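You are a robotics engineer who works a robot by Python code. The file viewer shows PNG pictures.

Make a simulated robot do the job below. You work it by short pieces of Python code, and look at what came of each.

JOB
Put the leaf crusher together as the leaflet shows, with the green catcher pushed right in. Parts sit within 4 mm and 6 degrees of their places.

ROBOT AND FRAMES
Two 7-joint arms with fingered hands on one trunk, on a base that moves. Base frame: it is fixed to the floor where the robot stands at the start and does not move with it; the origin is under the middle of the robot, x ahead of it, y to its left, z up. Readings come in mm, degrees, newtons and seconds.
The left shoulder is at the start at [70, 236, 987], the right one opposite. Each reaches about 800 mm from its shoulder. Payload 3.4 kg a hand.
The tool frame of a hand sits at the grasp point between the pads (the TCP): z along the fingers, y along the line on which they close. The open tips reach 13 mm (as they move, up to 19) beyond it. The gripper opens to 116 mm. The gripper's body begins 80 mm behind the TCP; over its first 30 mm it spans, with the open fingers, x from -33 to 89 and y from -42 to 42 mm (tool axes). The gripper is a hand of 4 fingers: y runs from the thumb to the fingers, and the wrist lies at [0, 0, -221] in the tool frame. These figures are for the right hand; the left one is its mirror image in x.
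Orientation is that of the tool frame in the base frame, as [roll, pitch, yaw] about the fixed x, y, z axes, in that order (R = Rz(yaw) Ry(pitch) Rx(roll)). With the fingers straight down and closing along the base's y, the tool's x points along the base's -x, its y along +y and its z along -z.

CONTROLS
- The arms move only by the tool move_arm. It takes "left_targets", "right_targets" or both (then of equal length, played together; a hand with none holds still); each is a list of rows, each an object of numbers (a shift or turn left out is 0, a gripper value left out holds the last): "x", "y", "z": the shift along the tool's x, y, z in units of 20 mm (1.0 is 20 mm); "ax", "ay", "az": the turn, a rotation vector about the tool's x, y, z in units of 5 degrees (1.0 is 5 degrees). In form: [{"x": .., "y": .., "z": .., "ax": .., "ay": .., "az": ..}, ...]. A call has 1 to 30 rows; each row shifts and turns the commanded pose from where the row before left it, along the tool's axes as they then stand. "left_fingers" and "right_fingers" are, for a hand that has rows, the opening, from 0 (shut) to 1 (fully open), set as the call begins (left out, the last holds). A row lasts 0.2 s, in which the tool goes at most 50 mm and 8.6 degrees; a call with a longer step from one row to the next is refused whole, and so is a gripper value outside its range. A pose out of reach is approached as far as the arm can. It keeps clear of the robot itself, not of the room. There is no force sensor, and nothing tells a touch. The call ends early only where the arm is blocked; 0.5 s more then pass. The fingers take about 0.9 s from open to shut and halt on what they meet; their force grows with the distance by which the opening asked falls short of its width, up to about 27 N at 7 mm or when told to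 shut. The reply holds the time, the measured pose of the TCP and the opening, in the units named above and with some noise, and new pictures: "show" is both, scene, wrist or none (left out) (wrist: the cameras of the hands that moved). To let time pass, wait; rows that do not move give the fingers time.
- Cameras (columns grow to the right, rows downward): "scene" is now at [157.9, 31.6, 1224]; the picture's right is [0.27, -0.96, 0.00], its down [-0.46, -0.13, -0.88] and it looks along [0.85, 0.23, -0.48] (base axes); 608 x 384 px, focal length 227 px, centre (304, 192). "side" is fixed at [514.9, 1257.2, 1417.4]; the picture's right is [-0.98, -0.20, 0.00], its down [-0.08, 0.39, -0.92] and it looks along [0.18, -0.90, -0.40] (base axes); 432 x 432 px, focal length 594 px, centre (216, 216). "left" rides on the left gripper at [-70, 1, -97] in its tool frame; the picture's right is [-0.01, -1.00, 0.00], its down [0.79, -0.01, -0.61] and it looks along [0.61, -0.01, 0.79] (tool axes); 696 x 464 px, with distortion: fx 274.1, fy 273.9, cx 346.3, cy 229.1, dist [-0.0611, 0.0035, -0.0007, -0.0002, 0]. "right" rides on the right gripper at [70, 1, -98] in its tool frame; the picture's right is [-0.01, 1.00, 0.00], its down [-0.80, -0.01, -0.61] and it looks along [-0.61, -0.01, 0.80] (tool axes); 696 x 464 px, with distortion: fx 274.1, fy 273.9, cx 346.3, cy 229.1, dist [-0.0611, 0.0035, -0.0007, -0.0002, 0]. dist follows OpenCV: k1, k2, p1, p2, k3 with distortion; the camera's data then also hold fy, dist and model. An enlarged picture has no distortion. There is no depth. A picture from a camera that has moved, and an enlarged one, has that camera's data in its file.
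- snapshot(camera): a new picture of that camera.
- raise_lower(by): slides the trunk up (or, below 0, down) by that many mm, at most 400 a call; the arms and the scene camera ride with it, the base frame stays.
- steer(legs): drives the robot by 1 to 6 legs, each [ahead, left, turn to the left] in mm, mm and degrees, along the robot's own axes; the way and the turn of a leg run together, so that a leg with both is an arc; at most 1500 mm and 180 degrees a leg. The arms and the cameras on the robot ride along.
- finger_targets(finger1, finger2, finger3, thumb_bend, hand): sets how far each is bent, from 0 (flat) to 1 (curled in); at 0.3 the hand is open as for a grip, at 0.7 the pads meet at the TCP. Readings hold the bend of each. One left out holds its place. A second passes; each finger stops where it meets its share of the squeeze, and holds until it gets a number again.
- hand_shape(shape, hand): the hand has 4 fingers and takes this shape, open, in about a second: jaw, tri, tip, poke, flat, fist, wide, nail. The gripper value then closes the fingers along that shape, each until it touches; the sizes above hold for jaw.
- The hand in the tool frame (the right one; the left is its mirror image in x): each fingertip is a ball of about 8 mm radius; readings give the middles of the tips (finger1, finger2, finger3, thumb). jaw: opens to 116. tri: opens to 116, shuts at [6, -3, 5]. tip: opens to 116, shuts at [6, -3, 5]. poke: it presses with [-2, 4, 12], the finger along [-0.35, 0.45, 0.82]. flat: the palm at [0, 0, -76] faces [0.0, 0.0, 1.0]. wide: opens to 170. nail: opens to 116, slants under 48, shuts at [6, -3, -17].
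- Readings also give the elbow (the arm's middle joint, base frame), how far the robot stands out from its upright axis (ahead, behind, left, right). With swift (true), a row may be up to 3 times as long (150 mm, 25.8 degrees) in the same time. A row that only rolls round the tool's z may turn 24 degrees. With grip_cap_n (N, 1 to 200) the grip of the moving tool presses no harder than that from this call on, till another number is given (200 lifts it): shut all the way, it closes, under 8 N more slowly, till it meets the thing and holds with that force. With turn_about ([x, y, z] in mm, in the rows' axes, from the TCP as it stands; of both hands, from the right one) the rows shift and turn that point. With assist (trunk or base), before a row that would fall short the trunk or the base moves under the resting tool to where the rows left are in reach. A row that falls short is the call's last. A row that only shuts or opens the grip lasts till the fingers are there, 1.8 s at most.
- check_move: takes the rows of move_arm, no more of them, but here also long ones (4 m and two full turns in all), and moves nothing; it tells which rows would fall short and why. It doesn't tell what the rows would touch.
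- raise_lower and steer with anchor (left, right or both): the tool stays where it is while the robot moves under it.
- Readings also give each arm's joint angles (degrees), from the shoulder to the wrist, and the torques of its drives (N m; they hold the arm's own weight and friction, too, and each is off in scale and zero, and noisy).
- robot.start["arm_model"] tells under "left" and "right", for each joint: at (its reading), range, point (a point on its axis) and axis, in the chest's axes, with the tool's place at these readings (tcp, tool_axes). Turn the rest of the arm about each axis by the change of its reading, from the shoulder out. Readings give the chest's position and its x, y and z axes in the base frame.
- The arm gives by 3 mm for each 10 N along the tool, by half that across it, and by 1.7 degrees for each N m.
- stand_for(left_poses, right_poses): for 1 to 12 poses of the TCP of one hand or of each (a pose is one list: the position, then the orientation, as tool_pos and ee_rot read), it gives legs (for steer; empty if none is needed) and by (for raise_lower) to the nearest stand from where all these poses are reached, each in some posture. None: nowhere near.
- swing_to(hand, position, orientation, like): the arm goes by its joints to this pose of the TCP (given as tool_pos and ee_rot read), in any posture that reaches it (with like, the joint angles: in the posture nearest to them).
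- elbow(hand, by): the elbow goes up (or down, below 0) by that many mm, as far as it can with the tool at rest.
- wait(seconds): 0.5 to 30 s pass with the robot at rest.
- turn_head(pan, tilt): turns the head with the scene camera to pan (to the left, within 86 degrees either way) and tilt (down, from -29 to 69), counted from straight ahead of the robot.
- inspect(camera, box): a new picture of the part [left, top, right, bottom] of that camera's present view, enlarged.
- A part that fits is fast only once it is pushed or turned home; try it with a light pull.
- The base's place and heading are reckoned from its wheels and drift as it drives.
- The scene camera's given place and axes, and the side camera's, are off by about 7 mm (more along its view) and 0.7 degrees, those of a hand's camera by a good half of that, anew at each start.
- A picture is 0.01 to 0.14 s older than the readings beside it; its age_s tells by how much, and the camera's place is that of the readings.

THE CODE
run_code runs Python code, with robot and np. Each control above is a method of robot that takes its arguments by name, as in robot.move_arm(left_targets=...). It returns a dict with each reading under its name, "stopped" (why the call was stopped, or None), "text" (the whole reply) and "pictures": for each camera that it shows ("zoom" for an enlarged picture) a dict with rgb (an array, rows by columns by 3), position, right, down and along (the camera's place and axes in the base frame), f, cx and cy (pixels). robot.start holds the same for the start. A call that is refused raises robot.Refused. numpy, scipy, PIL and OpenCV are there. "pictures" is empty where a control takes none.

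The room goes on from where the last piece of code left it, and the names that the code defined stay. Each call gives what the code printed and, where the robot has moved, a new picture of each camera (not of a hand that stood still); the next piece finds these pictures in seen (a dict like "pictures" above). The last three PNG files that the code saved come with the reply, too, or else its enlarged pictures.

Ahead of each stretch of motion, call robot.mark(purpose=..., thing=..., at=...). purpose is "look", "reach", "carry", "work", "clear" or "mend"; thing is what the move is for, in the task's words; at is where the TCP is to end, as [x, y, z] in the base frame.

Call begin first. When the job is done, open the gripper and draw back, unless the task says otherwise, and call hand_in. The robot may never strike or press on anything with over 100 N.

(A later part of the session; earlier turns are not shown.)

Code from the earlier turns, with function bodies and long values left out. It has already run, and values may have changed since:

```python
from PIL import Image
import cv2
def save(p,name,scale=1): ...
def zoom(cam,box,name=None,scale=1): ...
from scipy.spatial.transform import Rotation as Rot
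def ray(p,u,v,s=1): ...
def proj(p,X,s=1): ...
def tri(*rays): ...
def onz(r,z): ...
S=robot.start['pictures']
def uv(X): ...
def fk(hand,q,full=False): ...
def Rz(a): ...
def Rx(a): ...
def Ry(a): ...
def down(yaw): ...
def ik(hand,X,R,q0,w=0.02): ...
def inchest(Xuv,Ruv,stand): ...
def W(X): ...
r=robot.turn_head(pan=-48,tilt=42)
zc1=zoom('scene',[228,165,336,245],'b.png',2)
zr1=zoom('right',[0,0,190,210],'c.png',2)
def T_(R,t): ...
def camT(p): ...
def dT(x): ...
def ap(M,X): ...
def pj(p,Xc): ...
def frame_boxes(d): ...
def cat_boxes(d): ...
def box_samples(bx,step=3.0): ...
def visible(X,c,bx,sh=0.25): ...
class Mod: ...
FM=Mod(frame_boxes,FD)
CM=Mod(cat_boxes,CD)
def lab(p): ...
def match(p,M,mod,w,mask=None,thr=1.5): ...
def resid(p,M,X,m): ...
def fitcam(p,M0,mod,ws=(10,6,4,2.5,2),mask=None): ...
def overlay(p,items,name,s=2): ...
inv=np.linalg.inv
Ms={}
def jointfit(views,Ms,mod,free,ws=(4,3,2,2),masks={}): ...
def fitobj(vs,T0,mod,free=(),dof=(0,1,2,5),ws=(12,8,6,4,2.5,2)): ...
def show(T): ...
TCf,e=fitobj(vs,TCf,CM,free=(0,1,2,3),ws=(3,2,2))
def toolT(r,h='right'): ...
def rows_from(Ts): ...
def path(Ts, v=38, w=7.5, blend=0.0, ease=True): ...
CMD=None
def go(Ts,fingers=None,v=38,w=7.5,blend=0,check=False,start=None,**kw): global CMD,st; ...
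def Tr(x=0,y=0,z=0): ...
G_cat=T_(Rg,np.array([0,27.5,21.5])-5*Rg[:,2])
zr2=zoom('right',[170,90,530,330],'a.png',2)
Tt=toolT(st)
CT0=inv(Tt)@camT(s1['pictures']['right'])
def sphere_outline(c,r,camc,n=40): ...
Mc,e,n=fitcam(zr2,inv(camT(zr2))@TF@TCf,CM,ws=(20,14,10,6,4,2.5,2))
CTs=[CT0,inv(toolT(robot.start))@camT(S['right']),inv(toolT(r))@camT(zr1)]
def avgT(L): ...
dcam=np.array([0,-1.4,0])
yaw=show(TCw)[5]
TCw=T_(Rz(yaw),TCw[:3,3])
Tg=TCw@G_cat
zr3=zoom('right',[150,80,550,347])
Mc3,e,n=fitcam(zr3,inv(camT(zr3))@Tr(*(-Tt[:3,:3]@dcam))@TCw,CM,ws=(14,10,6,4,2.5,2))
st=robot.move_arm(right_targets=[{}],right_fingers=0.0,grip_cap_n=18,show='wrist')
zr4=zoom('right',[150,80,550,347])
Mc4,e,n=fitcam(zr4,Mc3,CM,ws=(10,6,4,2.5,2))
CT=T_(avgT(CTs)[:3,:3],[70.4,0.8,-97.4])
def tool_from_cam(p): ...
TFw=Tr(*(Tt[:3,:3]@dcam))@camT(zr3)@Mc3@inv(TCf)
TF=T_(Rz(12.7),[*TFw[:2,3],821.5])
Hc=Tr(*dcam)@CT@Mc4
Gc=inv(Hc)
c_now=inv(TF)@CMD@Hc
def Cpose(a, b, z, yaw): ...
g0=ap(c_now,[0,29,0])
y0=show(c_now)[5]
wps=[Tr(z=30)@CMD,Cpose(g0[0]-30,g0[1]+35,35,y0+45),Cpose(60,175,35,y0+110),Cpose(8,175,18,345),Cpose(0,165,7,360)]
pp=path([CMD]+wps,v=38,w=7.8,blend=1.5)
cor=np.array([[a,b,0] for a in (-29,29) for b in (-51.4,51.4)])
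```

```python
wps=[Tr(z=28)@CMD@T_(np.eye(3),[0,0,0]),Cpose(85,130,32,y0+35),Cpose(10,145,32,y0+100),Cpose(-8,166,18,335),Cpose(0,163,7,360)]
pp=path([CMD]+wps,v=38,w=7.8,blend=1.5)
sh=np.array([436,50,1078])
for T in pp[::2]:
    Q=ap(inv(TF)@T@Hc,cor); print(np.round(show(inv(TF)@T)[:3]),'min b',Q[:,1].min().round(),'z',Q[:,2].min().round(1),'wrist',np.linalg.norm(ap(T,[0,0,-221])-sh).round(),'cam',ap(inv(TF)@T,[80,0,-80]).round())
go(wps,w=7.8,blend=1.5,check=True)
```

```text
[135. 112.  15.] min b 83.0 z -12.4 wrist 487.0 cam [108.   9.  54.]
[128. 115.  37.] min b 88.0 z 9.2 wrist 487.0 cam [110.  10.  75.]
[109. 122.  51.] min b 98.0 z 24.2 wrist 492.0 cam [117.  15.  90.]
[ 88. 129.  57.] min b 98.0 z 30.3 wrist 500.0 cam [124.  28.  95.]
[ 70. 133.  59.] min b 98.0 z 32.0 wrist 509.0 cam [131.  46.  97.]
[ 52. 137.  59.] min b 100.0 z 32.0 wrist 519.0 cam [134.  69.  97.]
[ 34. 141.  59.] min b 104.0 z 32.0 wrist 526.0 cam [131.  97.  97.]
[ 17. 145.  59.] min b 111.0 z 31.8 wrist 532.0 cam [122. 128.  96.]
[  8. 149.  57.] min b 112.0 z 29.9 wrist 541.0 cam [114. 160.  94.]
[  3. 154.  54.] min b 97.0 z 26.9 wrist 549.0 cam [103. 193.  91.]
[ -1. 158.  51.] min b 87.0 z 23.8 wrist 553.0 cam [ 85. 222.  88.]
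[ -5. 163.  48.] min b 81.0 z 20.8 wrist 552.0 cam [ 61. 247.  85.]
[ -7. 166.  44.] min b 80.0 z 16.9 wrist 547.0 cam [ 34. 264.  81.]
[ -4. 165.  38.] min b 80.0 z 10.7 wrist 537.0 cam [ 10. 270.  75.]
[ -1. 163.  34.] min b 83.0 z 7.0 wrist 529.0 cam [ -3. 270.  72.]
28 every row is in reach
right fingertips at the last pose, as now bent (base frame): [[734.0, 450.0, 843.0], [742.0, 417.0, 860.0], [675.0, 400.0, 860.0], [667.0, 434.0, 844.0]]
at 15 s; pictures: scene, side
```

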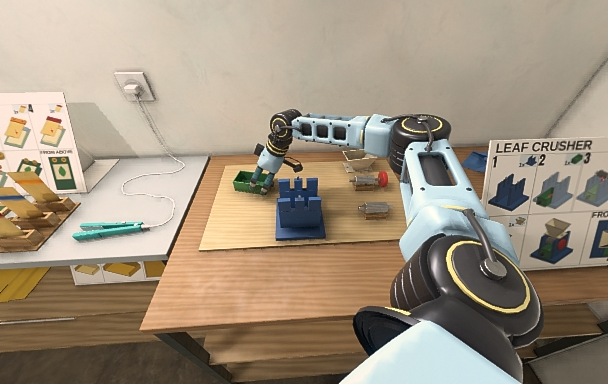

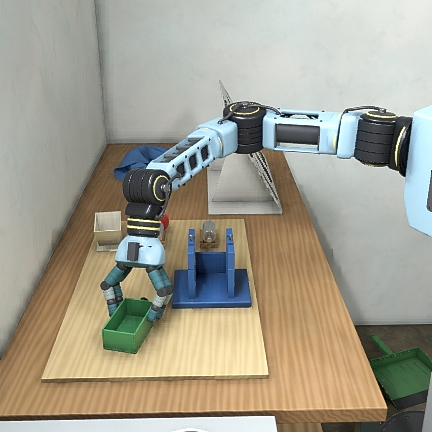

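```python
robot.mark(purpose='carry',thing='green catcher',at=Cpose(0,82,0)[:3,3].round().tolist())
go(wps,w=7.8,blend=1.5,show='wrist')
CTs.append(inv(toolT(st))@camT(st['pictures']['right'])); print(show(CTs[-1]))
zr5=zoom('right',[110,90,590,410]); zs7=zoom('side',[160,220,270,380]); zc2=zoom('scene',[200,160,340,250])
Mc5,e,n=fitcam(zr5,Mc4,CM,ws=(6,4,2.5,2)); print('cat in tool',show(Tr(*dcam)@CT@Mc5),e,n)
Mf5=inv(camT(zr5))@Tr(*(-CMD[:3,:3]@dcam))@TF
overlay(zr5,[(Mc5,CM,(255,255,0)),(Mf5,FM,(255,0,0))],'a.png')
Cf=inv(Mf5)@Mc5; print(show(Cf))
overlay(zs7,[(Ms['side'],FM,(255,255,0)),(Ms['side']@Cf,CM,(255,0,0))],'b.png')
Msc=inv(camT(zc2))@camT(zc1)@Ms['sc1']
overlay(zc2,[(Msc,FM,(255,255,0)),(Msc@Cf,CM,(255,0,0))],'c.png')
```

```text
Traceback (most recent call last):
  File "code22", line 2, in <module>
    robot.mark(purpose='carry',thing='green catcher',at=Cpose(0,82,0)[:3,3].round().tolist())
                                                        ~~~~~^^^^^^^^
TypeError: Cpose() missing 1 required positional argument: 'yaw'
at 15 s; pictures: none, as the robot has not moved
```

```python
robot.mark(purpose='carry',thing='green catcher',at=Cpose(0,82,0,0)[:3,3].round().tolist())
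go(wps,w=7.8,blend=1.5,show='wrist')
CTs.append(inv(toolT(st))@camT(st['pictures']['right'])); print(show(CTs[-1]))
zr5=zoom('right',[110,90,590,410]); zs7=zoom('side',[160,220,270,380]); zc2=zoom('scene',[200,160,340,250])
Mc5,e,n=fitcam(zr5,Mc4,CM,ws=(6,4,2.5,2)); print('cat in tool',show(Tr(*dcam)@CT@Mc5),e,n)
Mf5=inv(camT(zr5))@Tr(*(-CMD[:3,:3]@dcam))@TF
overlay(zr5,[(Mc5,CM,(255,255,0)),(Mf5,FM,(255,0,0))],'a.png')
Cf=inv(Mf5)@Mc5; print(show(Cf))
overlay(zs7,[(Ms['side'],FM,(255,255,0)),(Ms['side']@Cf,CM,(255,0,0))],'b.png')
Msc=inv(camT(zc2))@camT(zc1)@Ms['sc1']
overlay(zc2,[(Msc,FM,(255,255,0)),(Msc@Cf,CM,(255,0,0))],'c.png')
```

```text
t 21.0 rows 28 err(tool axes) [ 0.57 -0.69 -0.77  0.1   0.15  0.07] open 52.8 q [97.0, 28.4, -105.5, 64.5, -84.8, 106.4, -102.0]
[ 69.2    1.41 -95.74 -37.26   0.08  90.5 ]
cat in tool [ -15.07    0.51   36.95 -154.52   -0.42   91.04] 0.25501257400478705 260
[  0.05 133.14   6.17   0.18   0.01  -0.08]
at 21 s; pictures: scene, right, side, a.png, b.png, c.png
```

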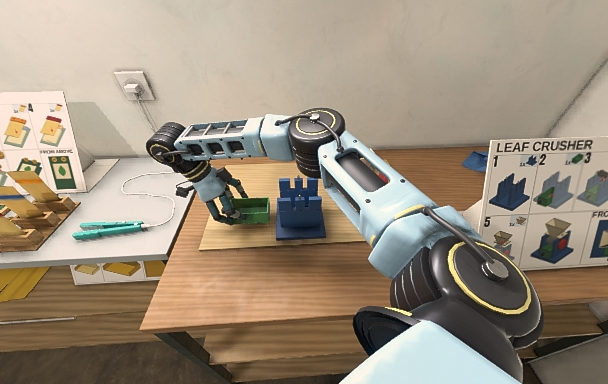

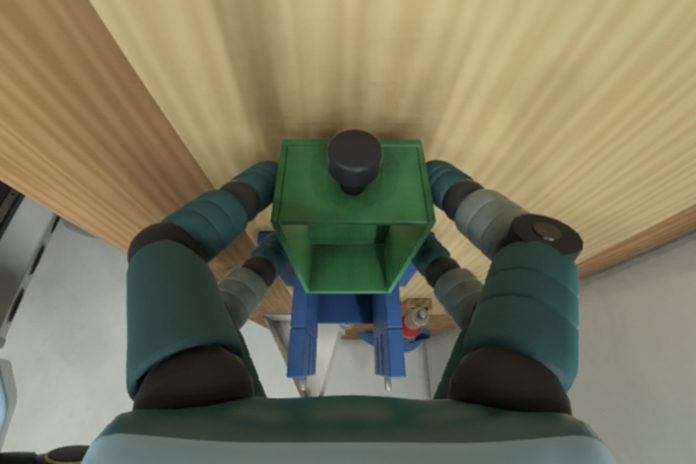

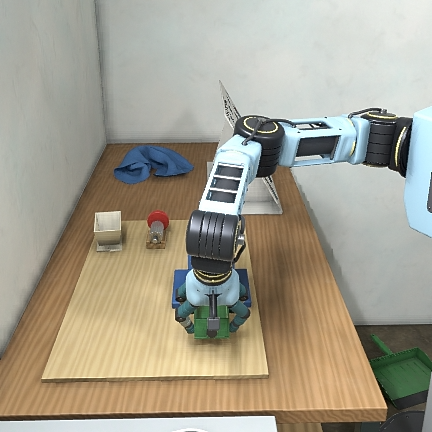

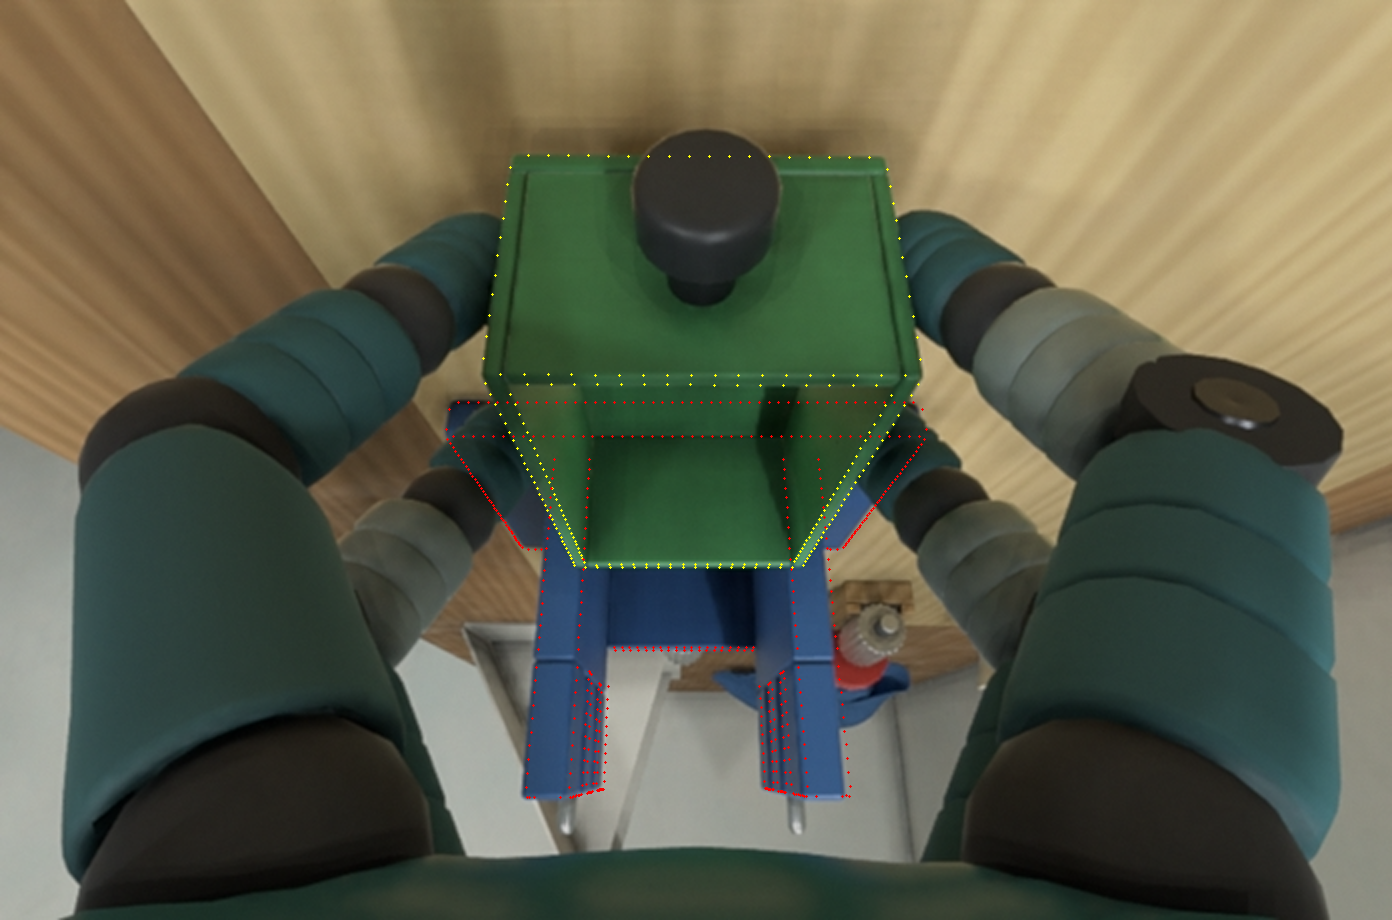

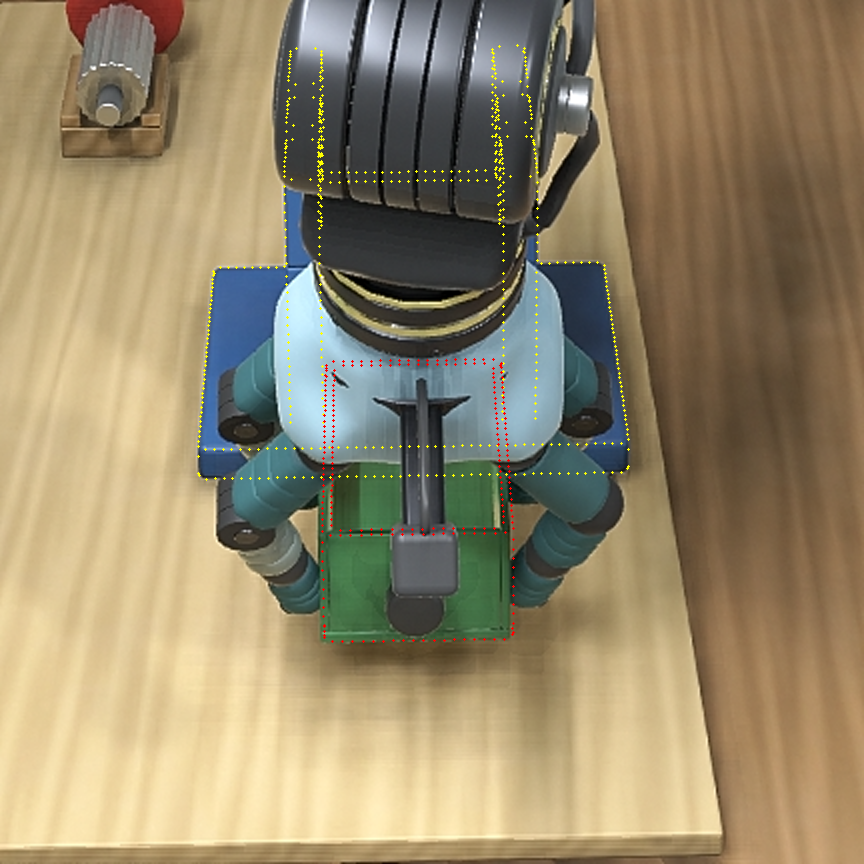

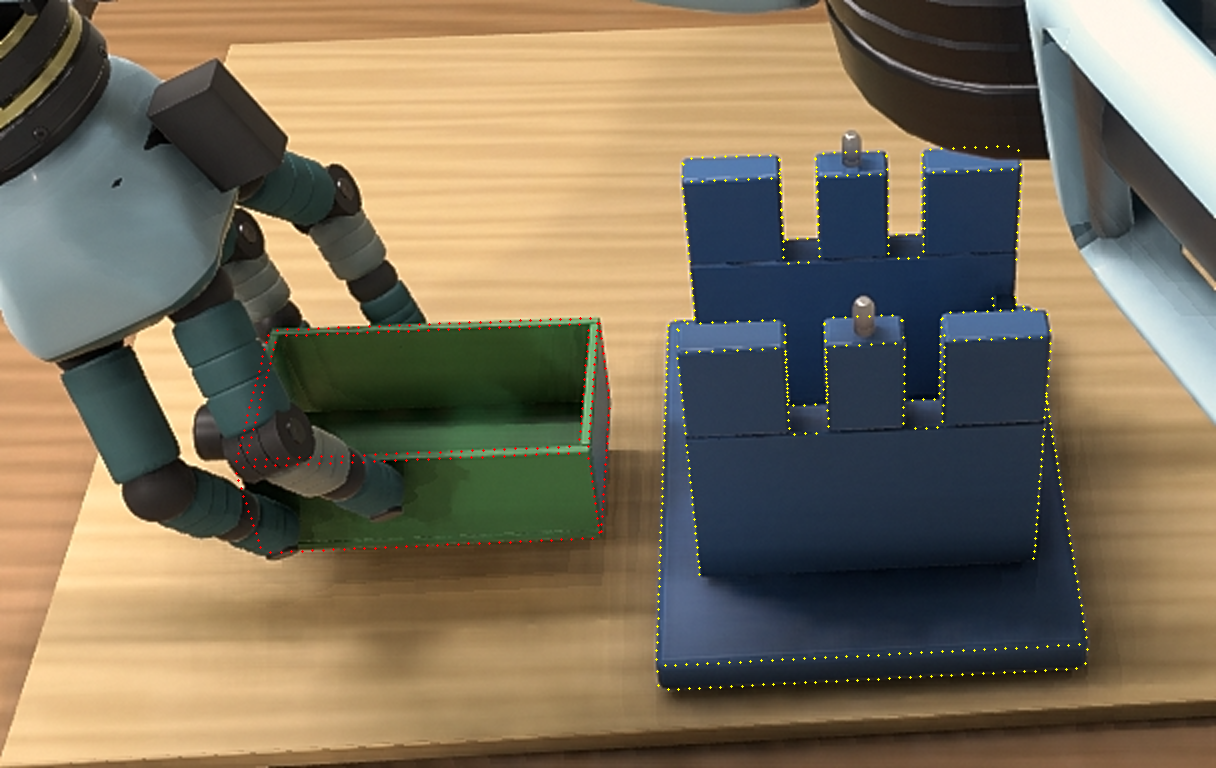

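```python
def hsv(p): return cv2.cvtColor(np.asarray(p['rgb']).astype('uint8'),cv2.COLOR_RGB2HSV)
def notnear(p,lo,hi,smin=70,k=5):
    H=hsv(p); m=((H[...,0]>=lo)&(H[...,0]<=hi)&(H[...,1]>smin)).astype('uint8')
    m=cv2.morphologyEx(m,cv2.MORPH_OPEN,np.ones((3,3),'uint8'))
    return cv2.dilate(m,np.ones((2*k+1,2*k+1),'uint8'))==0
bluem=lambda p,k=3: notnear(p,103,118,90,k)
greenm=lambda p,k=3: notnear(p,40,78,60,k)
Mf5b,e,n=fitcam(zr5,Mf5,FM,ws=(5,4,2.5,2),mask=bluem(zr5)); print('hand',show(inv(Mf5b)@Mc5),e,n, 'frame',show(Tr(*(CMD[:3,:3]@dcam))@camT(zr5)@Mf5b))
Msc,e,n=fitcam(zc2,Msc,FM,ws=(3,2,2),mask=bluem(zc2))
Cf2,e=fitobj([(zs7,Ms['side'],greenm(zs7)),(zc2,Msc,greenm(zc2))],Cf,CM,ws=(4,3,2,2)); print('static',show(Cf2),e)
tp=np.array(st['right_fingertips']); print('tips in catcher',ap(inv(Tr(*dcam)@CT@Mc5),tp))
```

```text
hand [  0.35 133.63   6.51   0.16   0.2    0.28] 0.3062409439455464 300 frame [739.15 266.46 821.1    0.02  -0.19  12.34]
static [  0.78 132.95   5.95   0.18   0.01  -0.44] 0.20667363457835672
tips in catcher [[ 34.14  44.46  14.04]
 [ 34.61  11.32  30.95]
 [-34.78  10.13  31.17]
 [-34.18  44.68  14.82]]
at 21 s; pictures: none, as the robot has not moved
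```

```python
TF=T_(Rz(12.6),[739.5,266.7,821.4])
Cnow=T_(Rz(-0.05)@Rx(0.17),[0.6,133.3,6.2])
CMD0=CMD.copy()
def Cto(a,b,z): return TF@Tr(a,b,z)@inv(Cnow)@inv(TF)@CMD0
go([Cto(0,112,4),Cto(0,58,3),Cto(0,52,0.3)],v=14,blend=0.5,show='wrist')
zr6=zoom('right',[110,90,590,410]); zc3=zoom('scene',[220,160,340,250])
Mc6,e,n=fitcam(zr6,Mc5,CM,ws=(6,4,2.5,2),mask=greenm(zr6)); print('cat in tool',show(Tr(*dcam)@CT@Mc6),e,n)
Mf6,e,n=fitcam(zr6,inv(camT(zr6))@camT(zr5)@Mf5b,FM,ws=(8,5,4,2.5,2),mask=bluem(zr6)); print('hand',show(inv(Mf6)@Mc6),e,n, 'frame',show(Tr(*(CMD[:3,:3]@dcam))@camT(zr6)@Mf6))
overlay(zr6,[(Mc6,CM,(255,255,0)),(Mf6,FM,(255,0,0))],'a.png')
Msc,e,n=fitcam(zc3,Msc,FM,ws=(3,2,2),mask=bluem(zc3))
overlay(zc3,[(Msc,FM,(255,255,0)),(Msc@inv(Mf6)@Mc6,CM,(255,0,0))],'c.png')
```

```text
t 23.1 rows 8 err(tool axes) [ 0.12 -1.55 -2.43 -0.13  0.12  0.02] open 52.8 q [99.3, 46.2, -106.7, 86.4, -86.9, 105.8, -97.7]
cat in tool [ -15.13    0.59   36.68 -154.55   -0.23   90.95] 0.2514493071351657 253
hand [-0.68 53.62  1.9  -0.54 -0.07  0.29] 0.397802730602001 250 frame [738.71 265.83 820.86   0.34  -0.09  12.47]
at 23 s; pictures: scene, right, side, a.png, c.png
```

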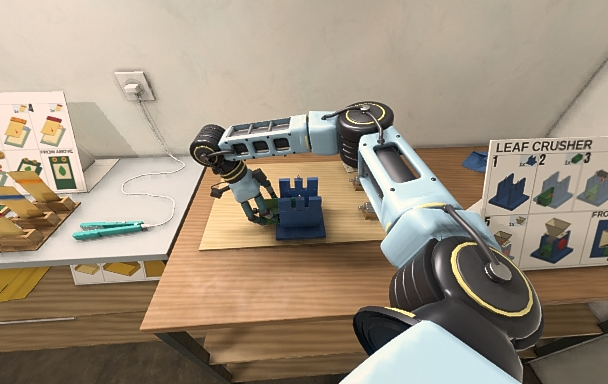

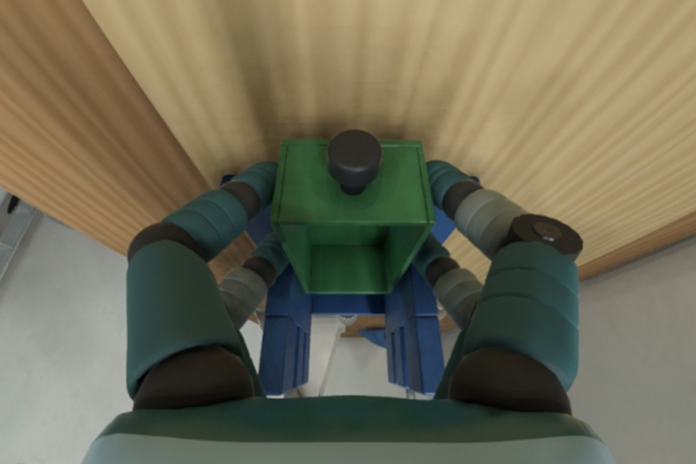

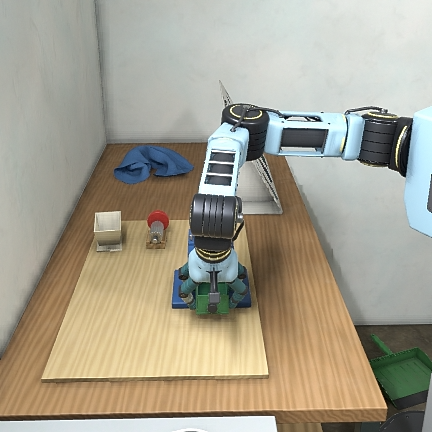

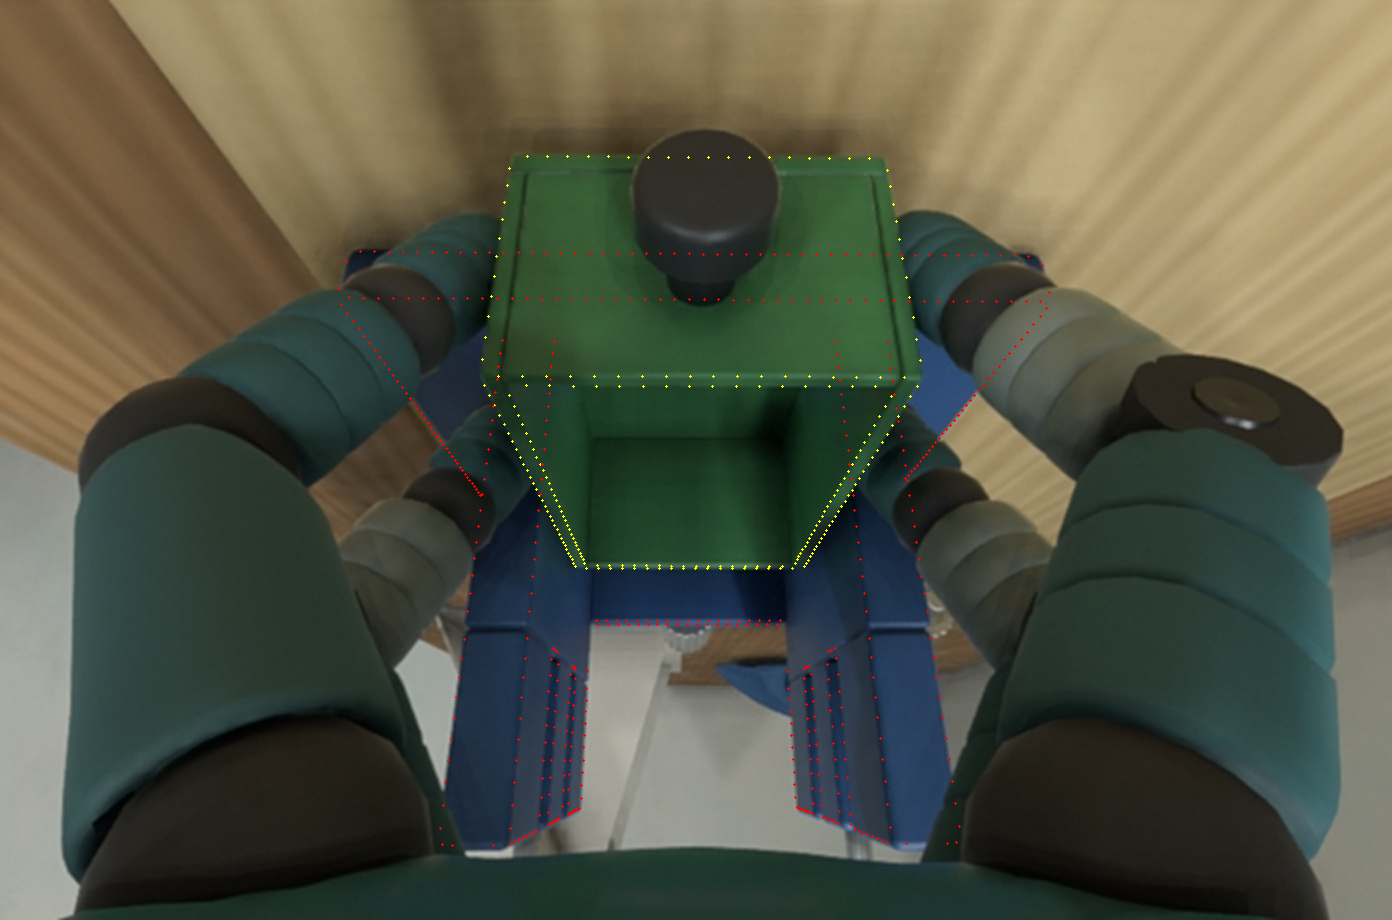

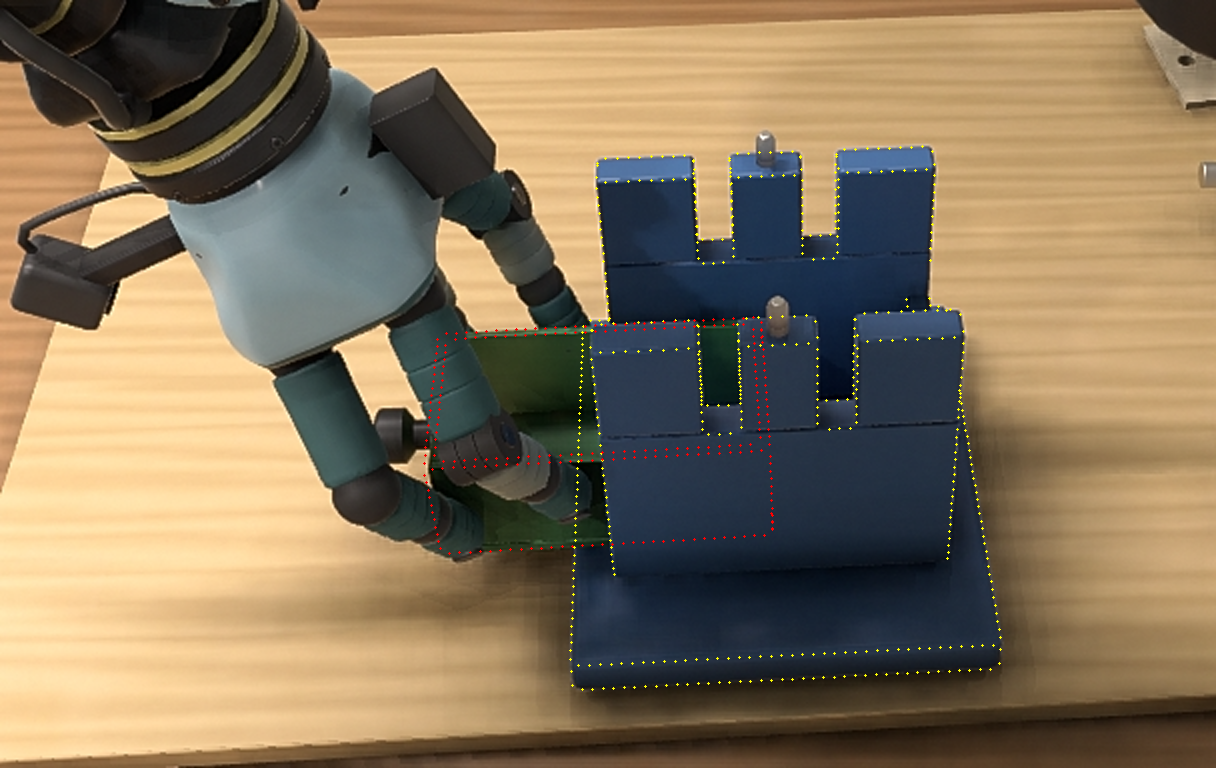

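```python
def shiftF(T,a=0,b=0,z=0): return Tr(*(TF[:3,:3]@np.array([a,b,z],float)))@T
go([shiftF(CMD,0.4,-1.5,-1.5)])
Trel=CMD.copy()
robot.mark(purpose='reach',thing='green catcher (its front face)',at=shiftF(Trel,0,54,-5)[:3,3].round().tolist())
go([Trel],fingers=0.62)
go([shiftF(Trel,0,55,0)],v=25)
go([shiftF(Trel,0,54,-5)],fingers=0.235,v=2.5,show='wrist')
zr7=zoom('right',[110,90,590,410]); zc4=zoom('scene',[220,160,340,250])
Mf7,e,n=fitcam(zr7,inv(camT(zr7))@camT(zr6)@Mf6,FM,ws=(8,5,4,2.5,2),mask=bluem(zr7)); print('frame',show(Tr(*(CMD[:3,:3]@dcam))@camT(zr7)@Mf7),e,n)
Msc,e,n=fitcam(zc4,Msc,FM,ws=(3,2,2),mask=bluem(zc4))
Cf,e=fitobj([(zr7,Mf7,greenm(zr7)),(zc4,Msc,greenm(zc4))],Tr(0,52,0),CM,ws=(6,4,3,2,2)); print('catcher',show(Cf),e)
print('tips in frame',ap(inv(Tr(*dcam)@CT@Mf7),st['right_fingertips']))
overlay(zr7,[(Mf7@Cf,CM,(255,255,0)),(Mf7,FM,(255,0,0))],'a.png')
overlay(zc4,[(Msc,FM,(255,255,0)),(Msc@Cf,CM,(255,0,0))],'c.png')
```

```text
t 23.5 rows 1 err(tool axes) [ 0.46  0.07 -3.6  -0.13  0.02  0.02] open 52.8 q [99.3, 46.3, -106.7, 86.4, -86.9, 105.7, -97.8]
t 24.5 rows 1 err(tool axes) [ 0.12 -1.55 -1.66 -0.03  0.02  0.02] open 71.3 q [99.1, 46.5, -106.8, 86.5, -87.0, 105.6, -97.8]
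t 26.0 rows 5 err(tool axes) [ 1.02  0.15 -0.32  0.22 -0.08  0.11] open 71.3 q [96.9, 34.6, -105.4, 72.7, -85.8, 106.1, -99.8]
t 28.0 rows 4 err(tool axes) [ 0.43 -0.62 -2.14 -0.08  0.02  0.11] open 27.4 q [96.5, 34.7, -105.5, 72.8, -86.1, 105.6, -99.7]
frame [737.58 266.48 822.42   0.1   -0.08  12.34] 0.37955238530648705 321
catcher [ 0.12 50.86  1.78  0.    0.    0.43] 0.418244058225324
tips in frame [[ 20.59 150.33   9.81]
 [ 21.13 115.6   26.66]
 [-21.8  116.27  26.51]
 [-23.08 148.65   9.91]]
at 28 s; pictures: scene, right, side, a.png, c.png
```

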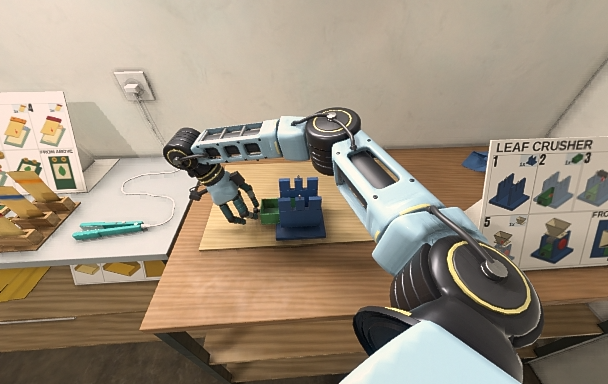

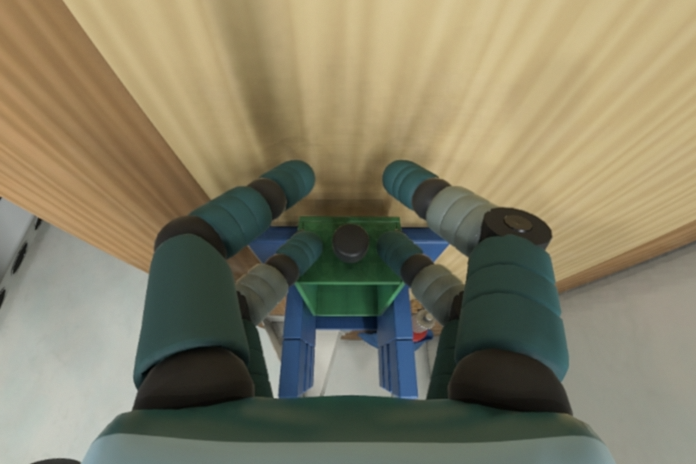

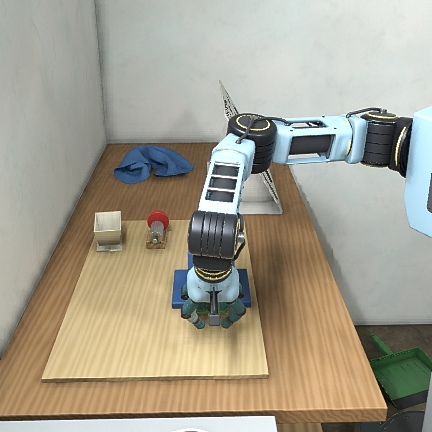

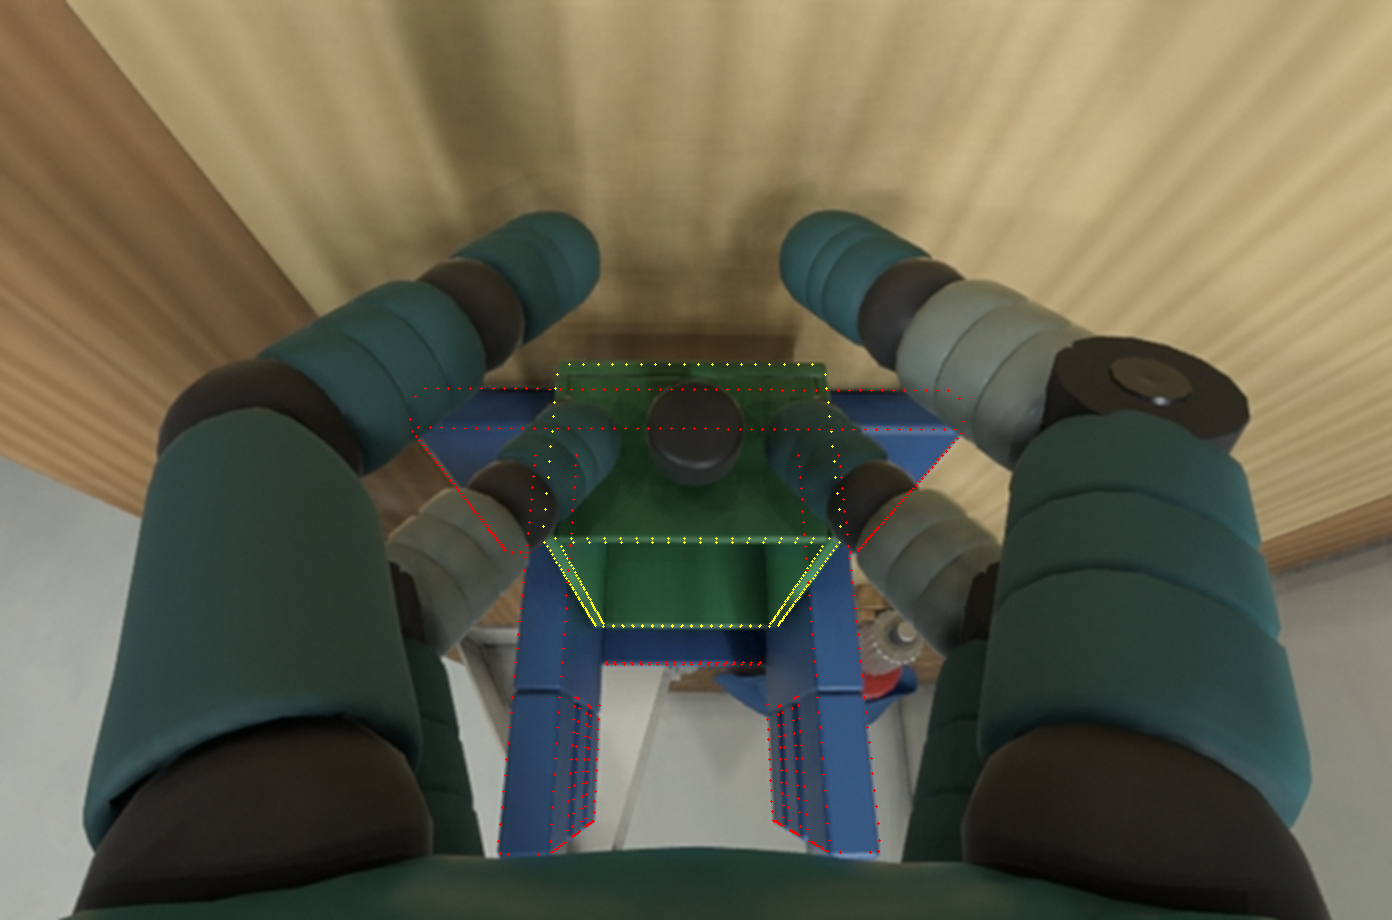

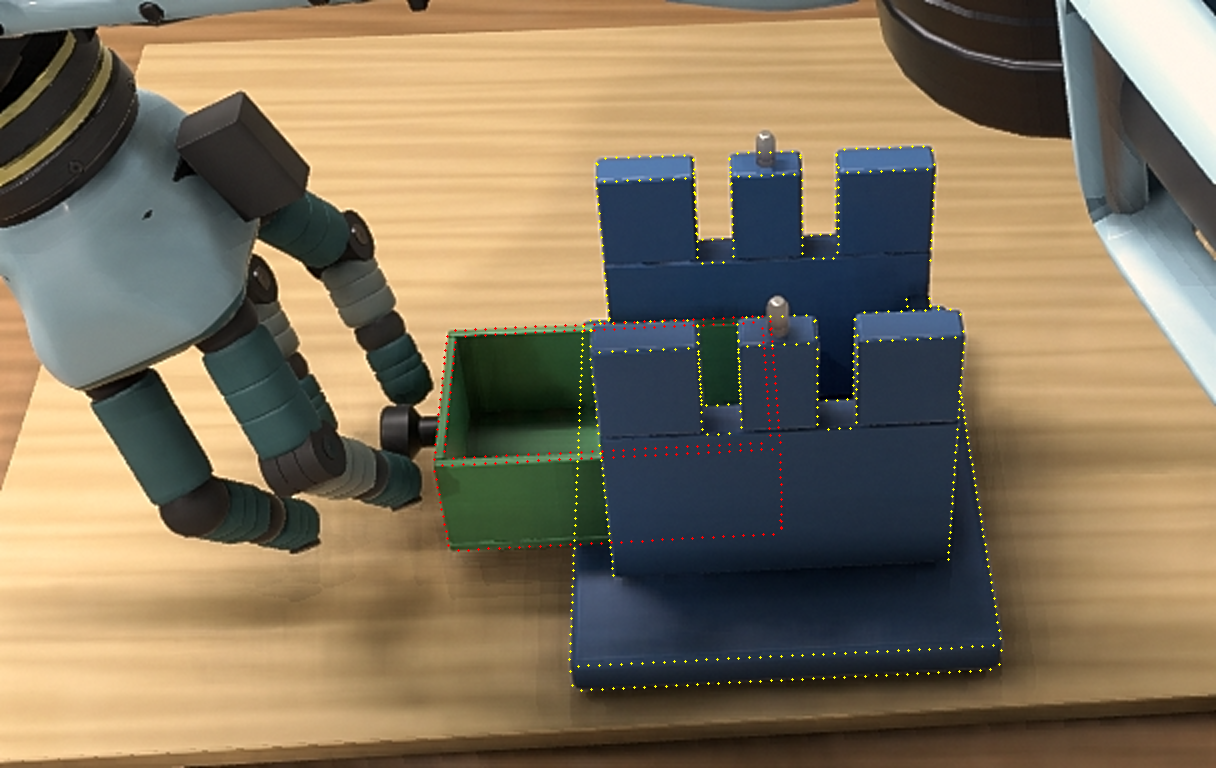

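```python
Tp=shiftF(CMD,0.5,-50,-1)
robot.mark(purpose='work',thing='green catcher',at=Tp[:3,3].round().tolist())
go([Tp],v=7,show='wrist')
zr8=zoom('right',[110,90,590,410]); zc5=zoom('scene',[240,165,340,245])
Mf8,e,n=fitcam(zr8,inv(camT(zr8))@camT(zr7)@Mf7,FM,ws=(8,5,4,2.5,2),mask=bluem(zr8)); print('frame',show(Tr(*(CMD[:3,:3]@dcam))@camT(zr8)@Mf8),e,n)
Msc0=Msc.copy()
Msc,e,n=fitcam(zc5,Msc,FM,ws=(5,3,2,2),mask=bluem(zc5)); print('frame moved',show(inv(Msc0)@Msc))
Cf,e=fitobj([(zr8,Mf8,greenm(zr8)),(zc5,Msc,greenm(zc5))],Tr(0,8,1),CM,ws=(6,4,3,2,2)); print('catcher',show(Cf),e)
print('tips in frame',ap(inv(Tr(*dcam)@CT@Mf8),st['right_fingertips']))
overlay(zr8,[(Mf8@Cf,CM,(255,255,0)),(Mf8,FM,(255,0,0))],'a.png')
overlay(zc5,[(Msc,FM,(255,255,0)),(Msc@Cf,CM,(255,0,0))],'c.png')
```

```text
t 30.5 rows 10 err(tool axes) [ 1.6   1.03 -1.6  -0.08  0.02  0.11] open 27.5 q [97.8, 45.5, -106.2, 85.0, -87.7, 105.1, -98.2]
frame [738.72 268.66 822.46   1.24   0.09  12.25] 0.35790686221246626 246
frame moved [ 0.6  -0.06 -0.47  0.06 -0.09  0.11]
catcher [1.32 7.84 0.68 0.   0.   1.21] 0.4958607422713769
tips in frame [[ 21.09  99.62   3.97]
 [ 22.96  65.93  22.14]
 [-19.22  64.66  22.  ]
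 [-21.29  98.53   4.64]]
at 31 s; pictures: scene, right, side, a.png, c.png
```

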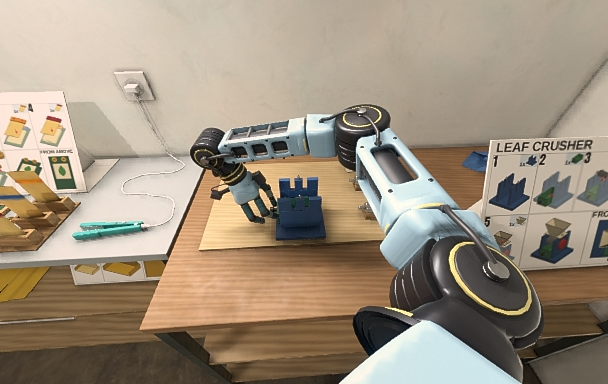

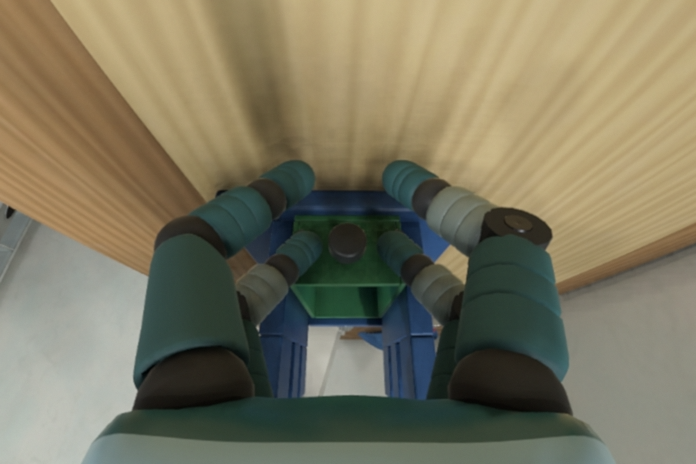

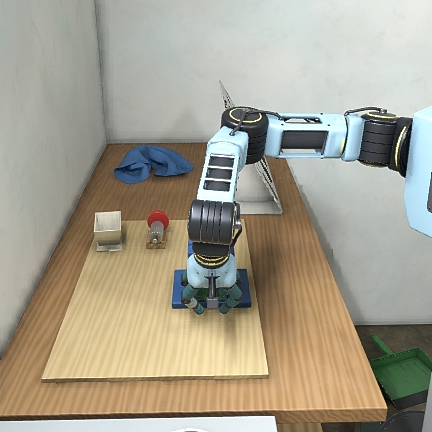

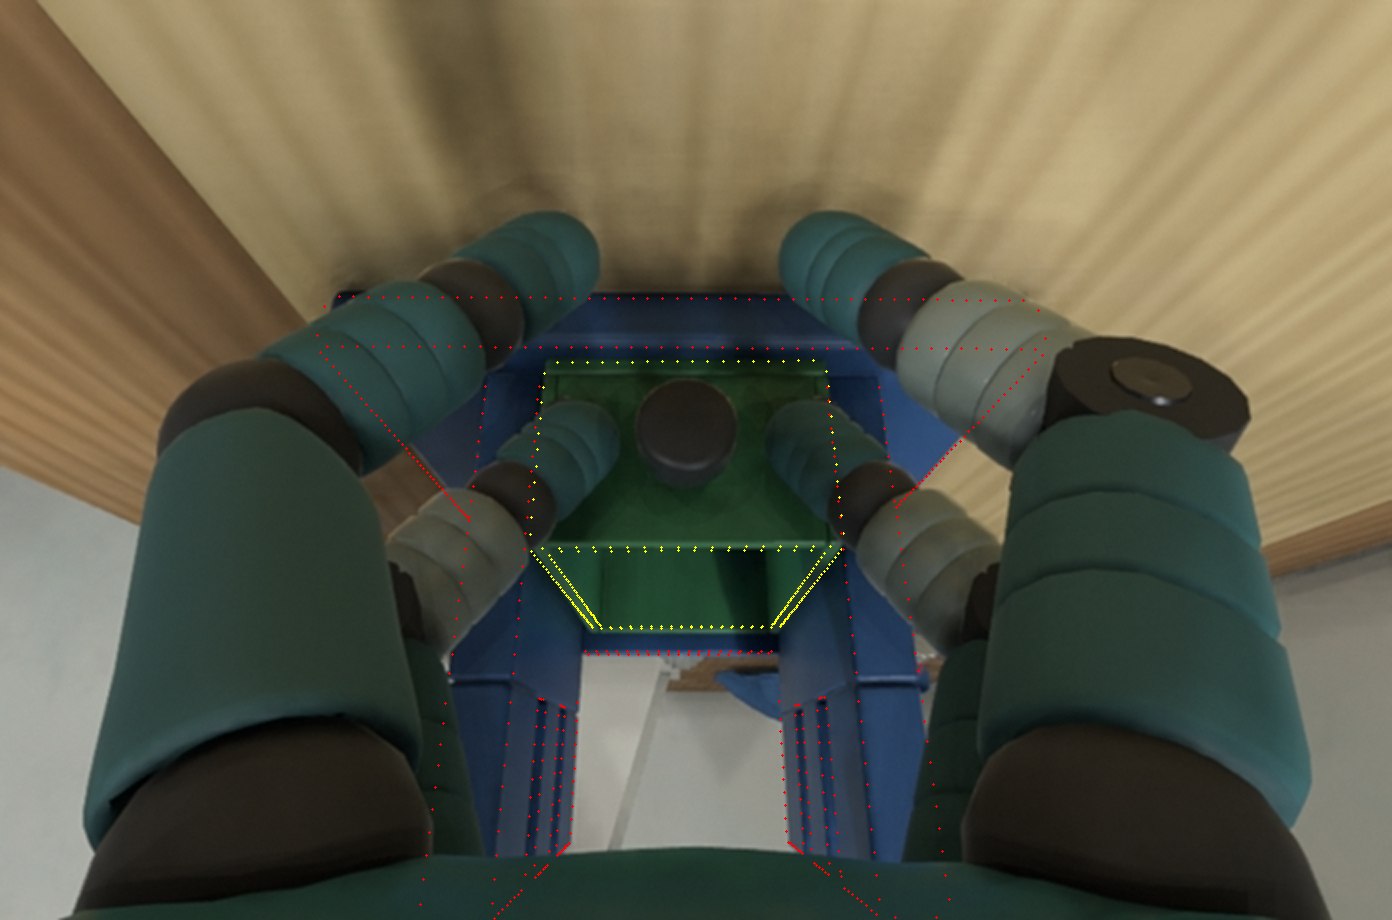

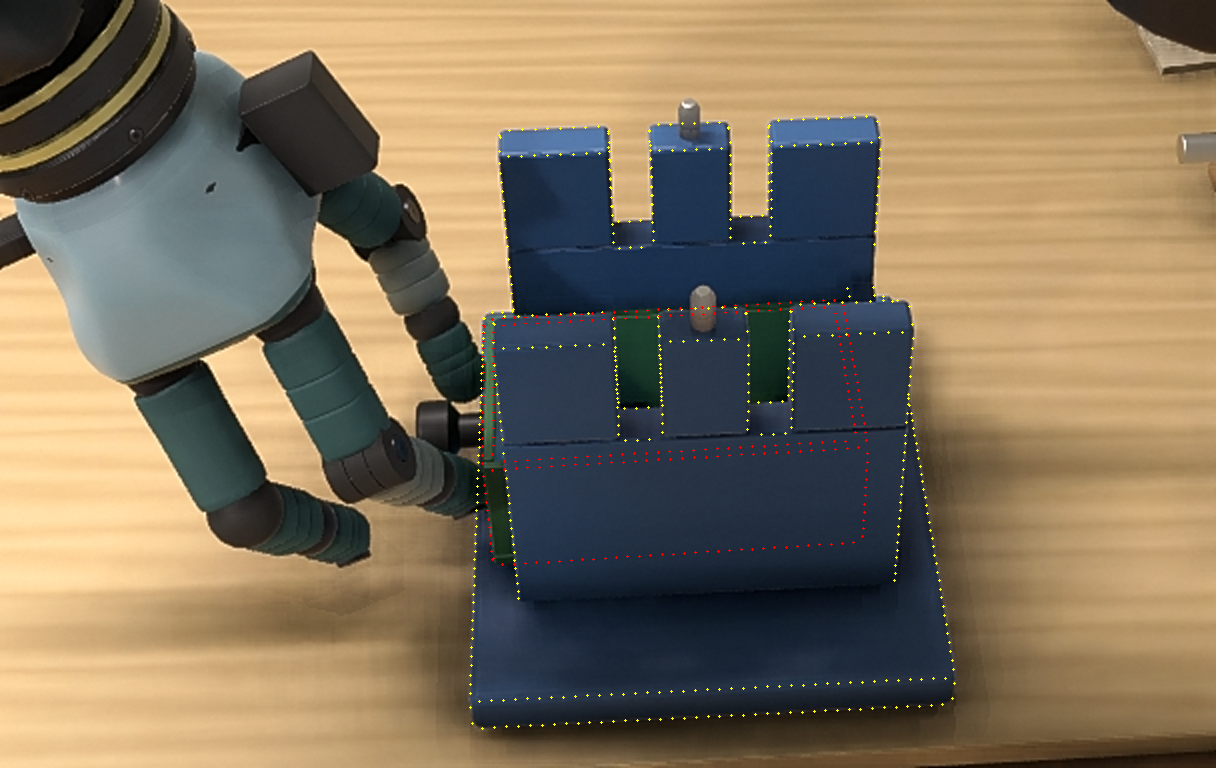

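```python
go([shiftF(CMD,0,-2,0),shiftF(CMD,0,-2,0)],v=1.5,show='wrist')
zr9=zoom('right',[110,90,590,410]); zc6=zoom('scene',[240,165,340,245])
Msc0=Msc.copy()
Msc,e,n=fitcam(zc6,Msc,FM,ws=(5,3,2,2),mask=bluem(zc6)); print('frame moved',show(inv(Msc0)@Msc))
Mf9,e,n=fitcam(zr9,inv(camT(zr9))@camT(zr8)@Mf8,FM,ws=(8,5,4,2.5,2),mask=bluem(zr9))
Cf,e=fitobj([(zr9,Mf9,greenm(zr9)),(zc6,Msc,greenm(zc6))],Cf,CM,ws=(4,3,2,2)); print('catcher',show(Cf),e)
print(camT(zr9)[:3,3]-camT(zr8)[:3,3])
a=np.asarray(zc5['rgb'])[120:320,180:330]; b=np.asarray(zc6['rgb'])[120:320,180:330]
Image.fromarray(np.concatenate([a,b],1).astype('uint8')).resize((1200,800),Image.LANCZOS).save('a.png')
```

```text
t 31.7 rows 4 err(tool axes) [ 3.16 -0.51 -2.68 -0.08  0.12  0.11] open 27.6 q [97.9, 45.9, -106.2, 85.5, -87.7, 105.1, -98.0]
frame moved [ 0.15 -1.14 -0.15  0.06 -0.01  0.  ]
catcher [0.96 7.82 0.56 0.   0.   0.9 ] 0.4930297282809185
[-1.  -2.5  0.1]
at 32 s; pictures: scene, side, a.png
```

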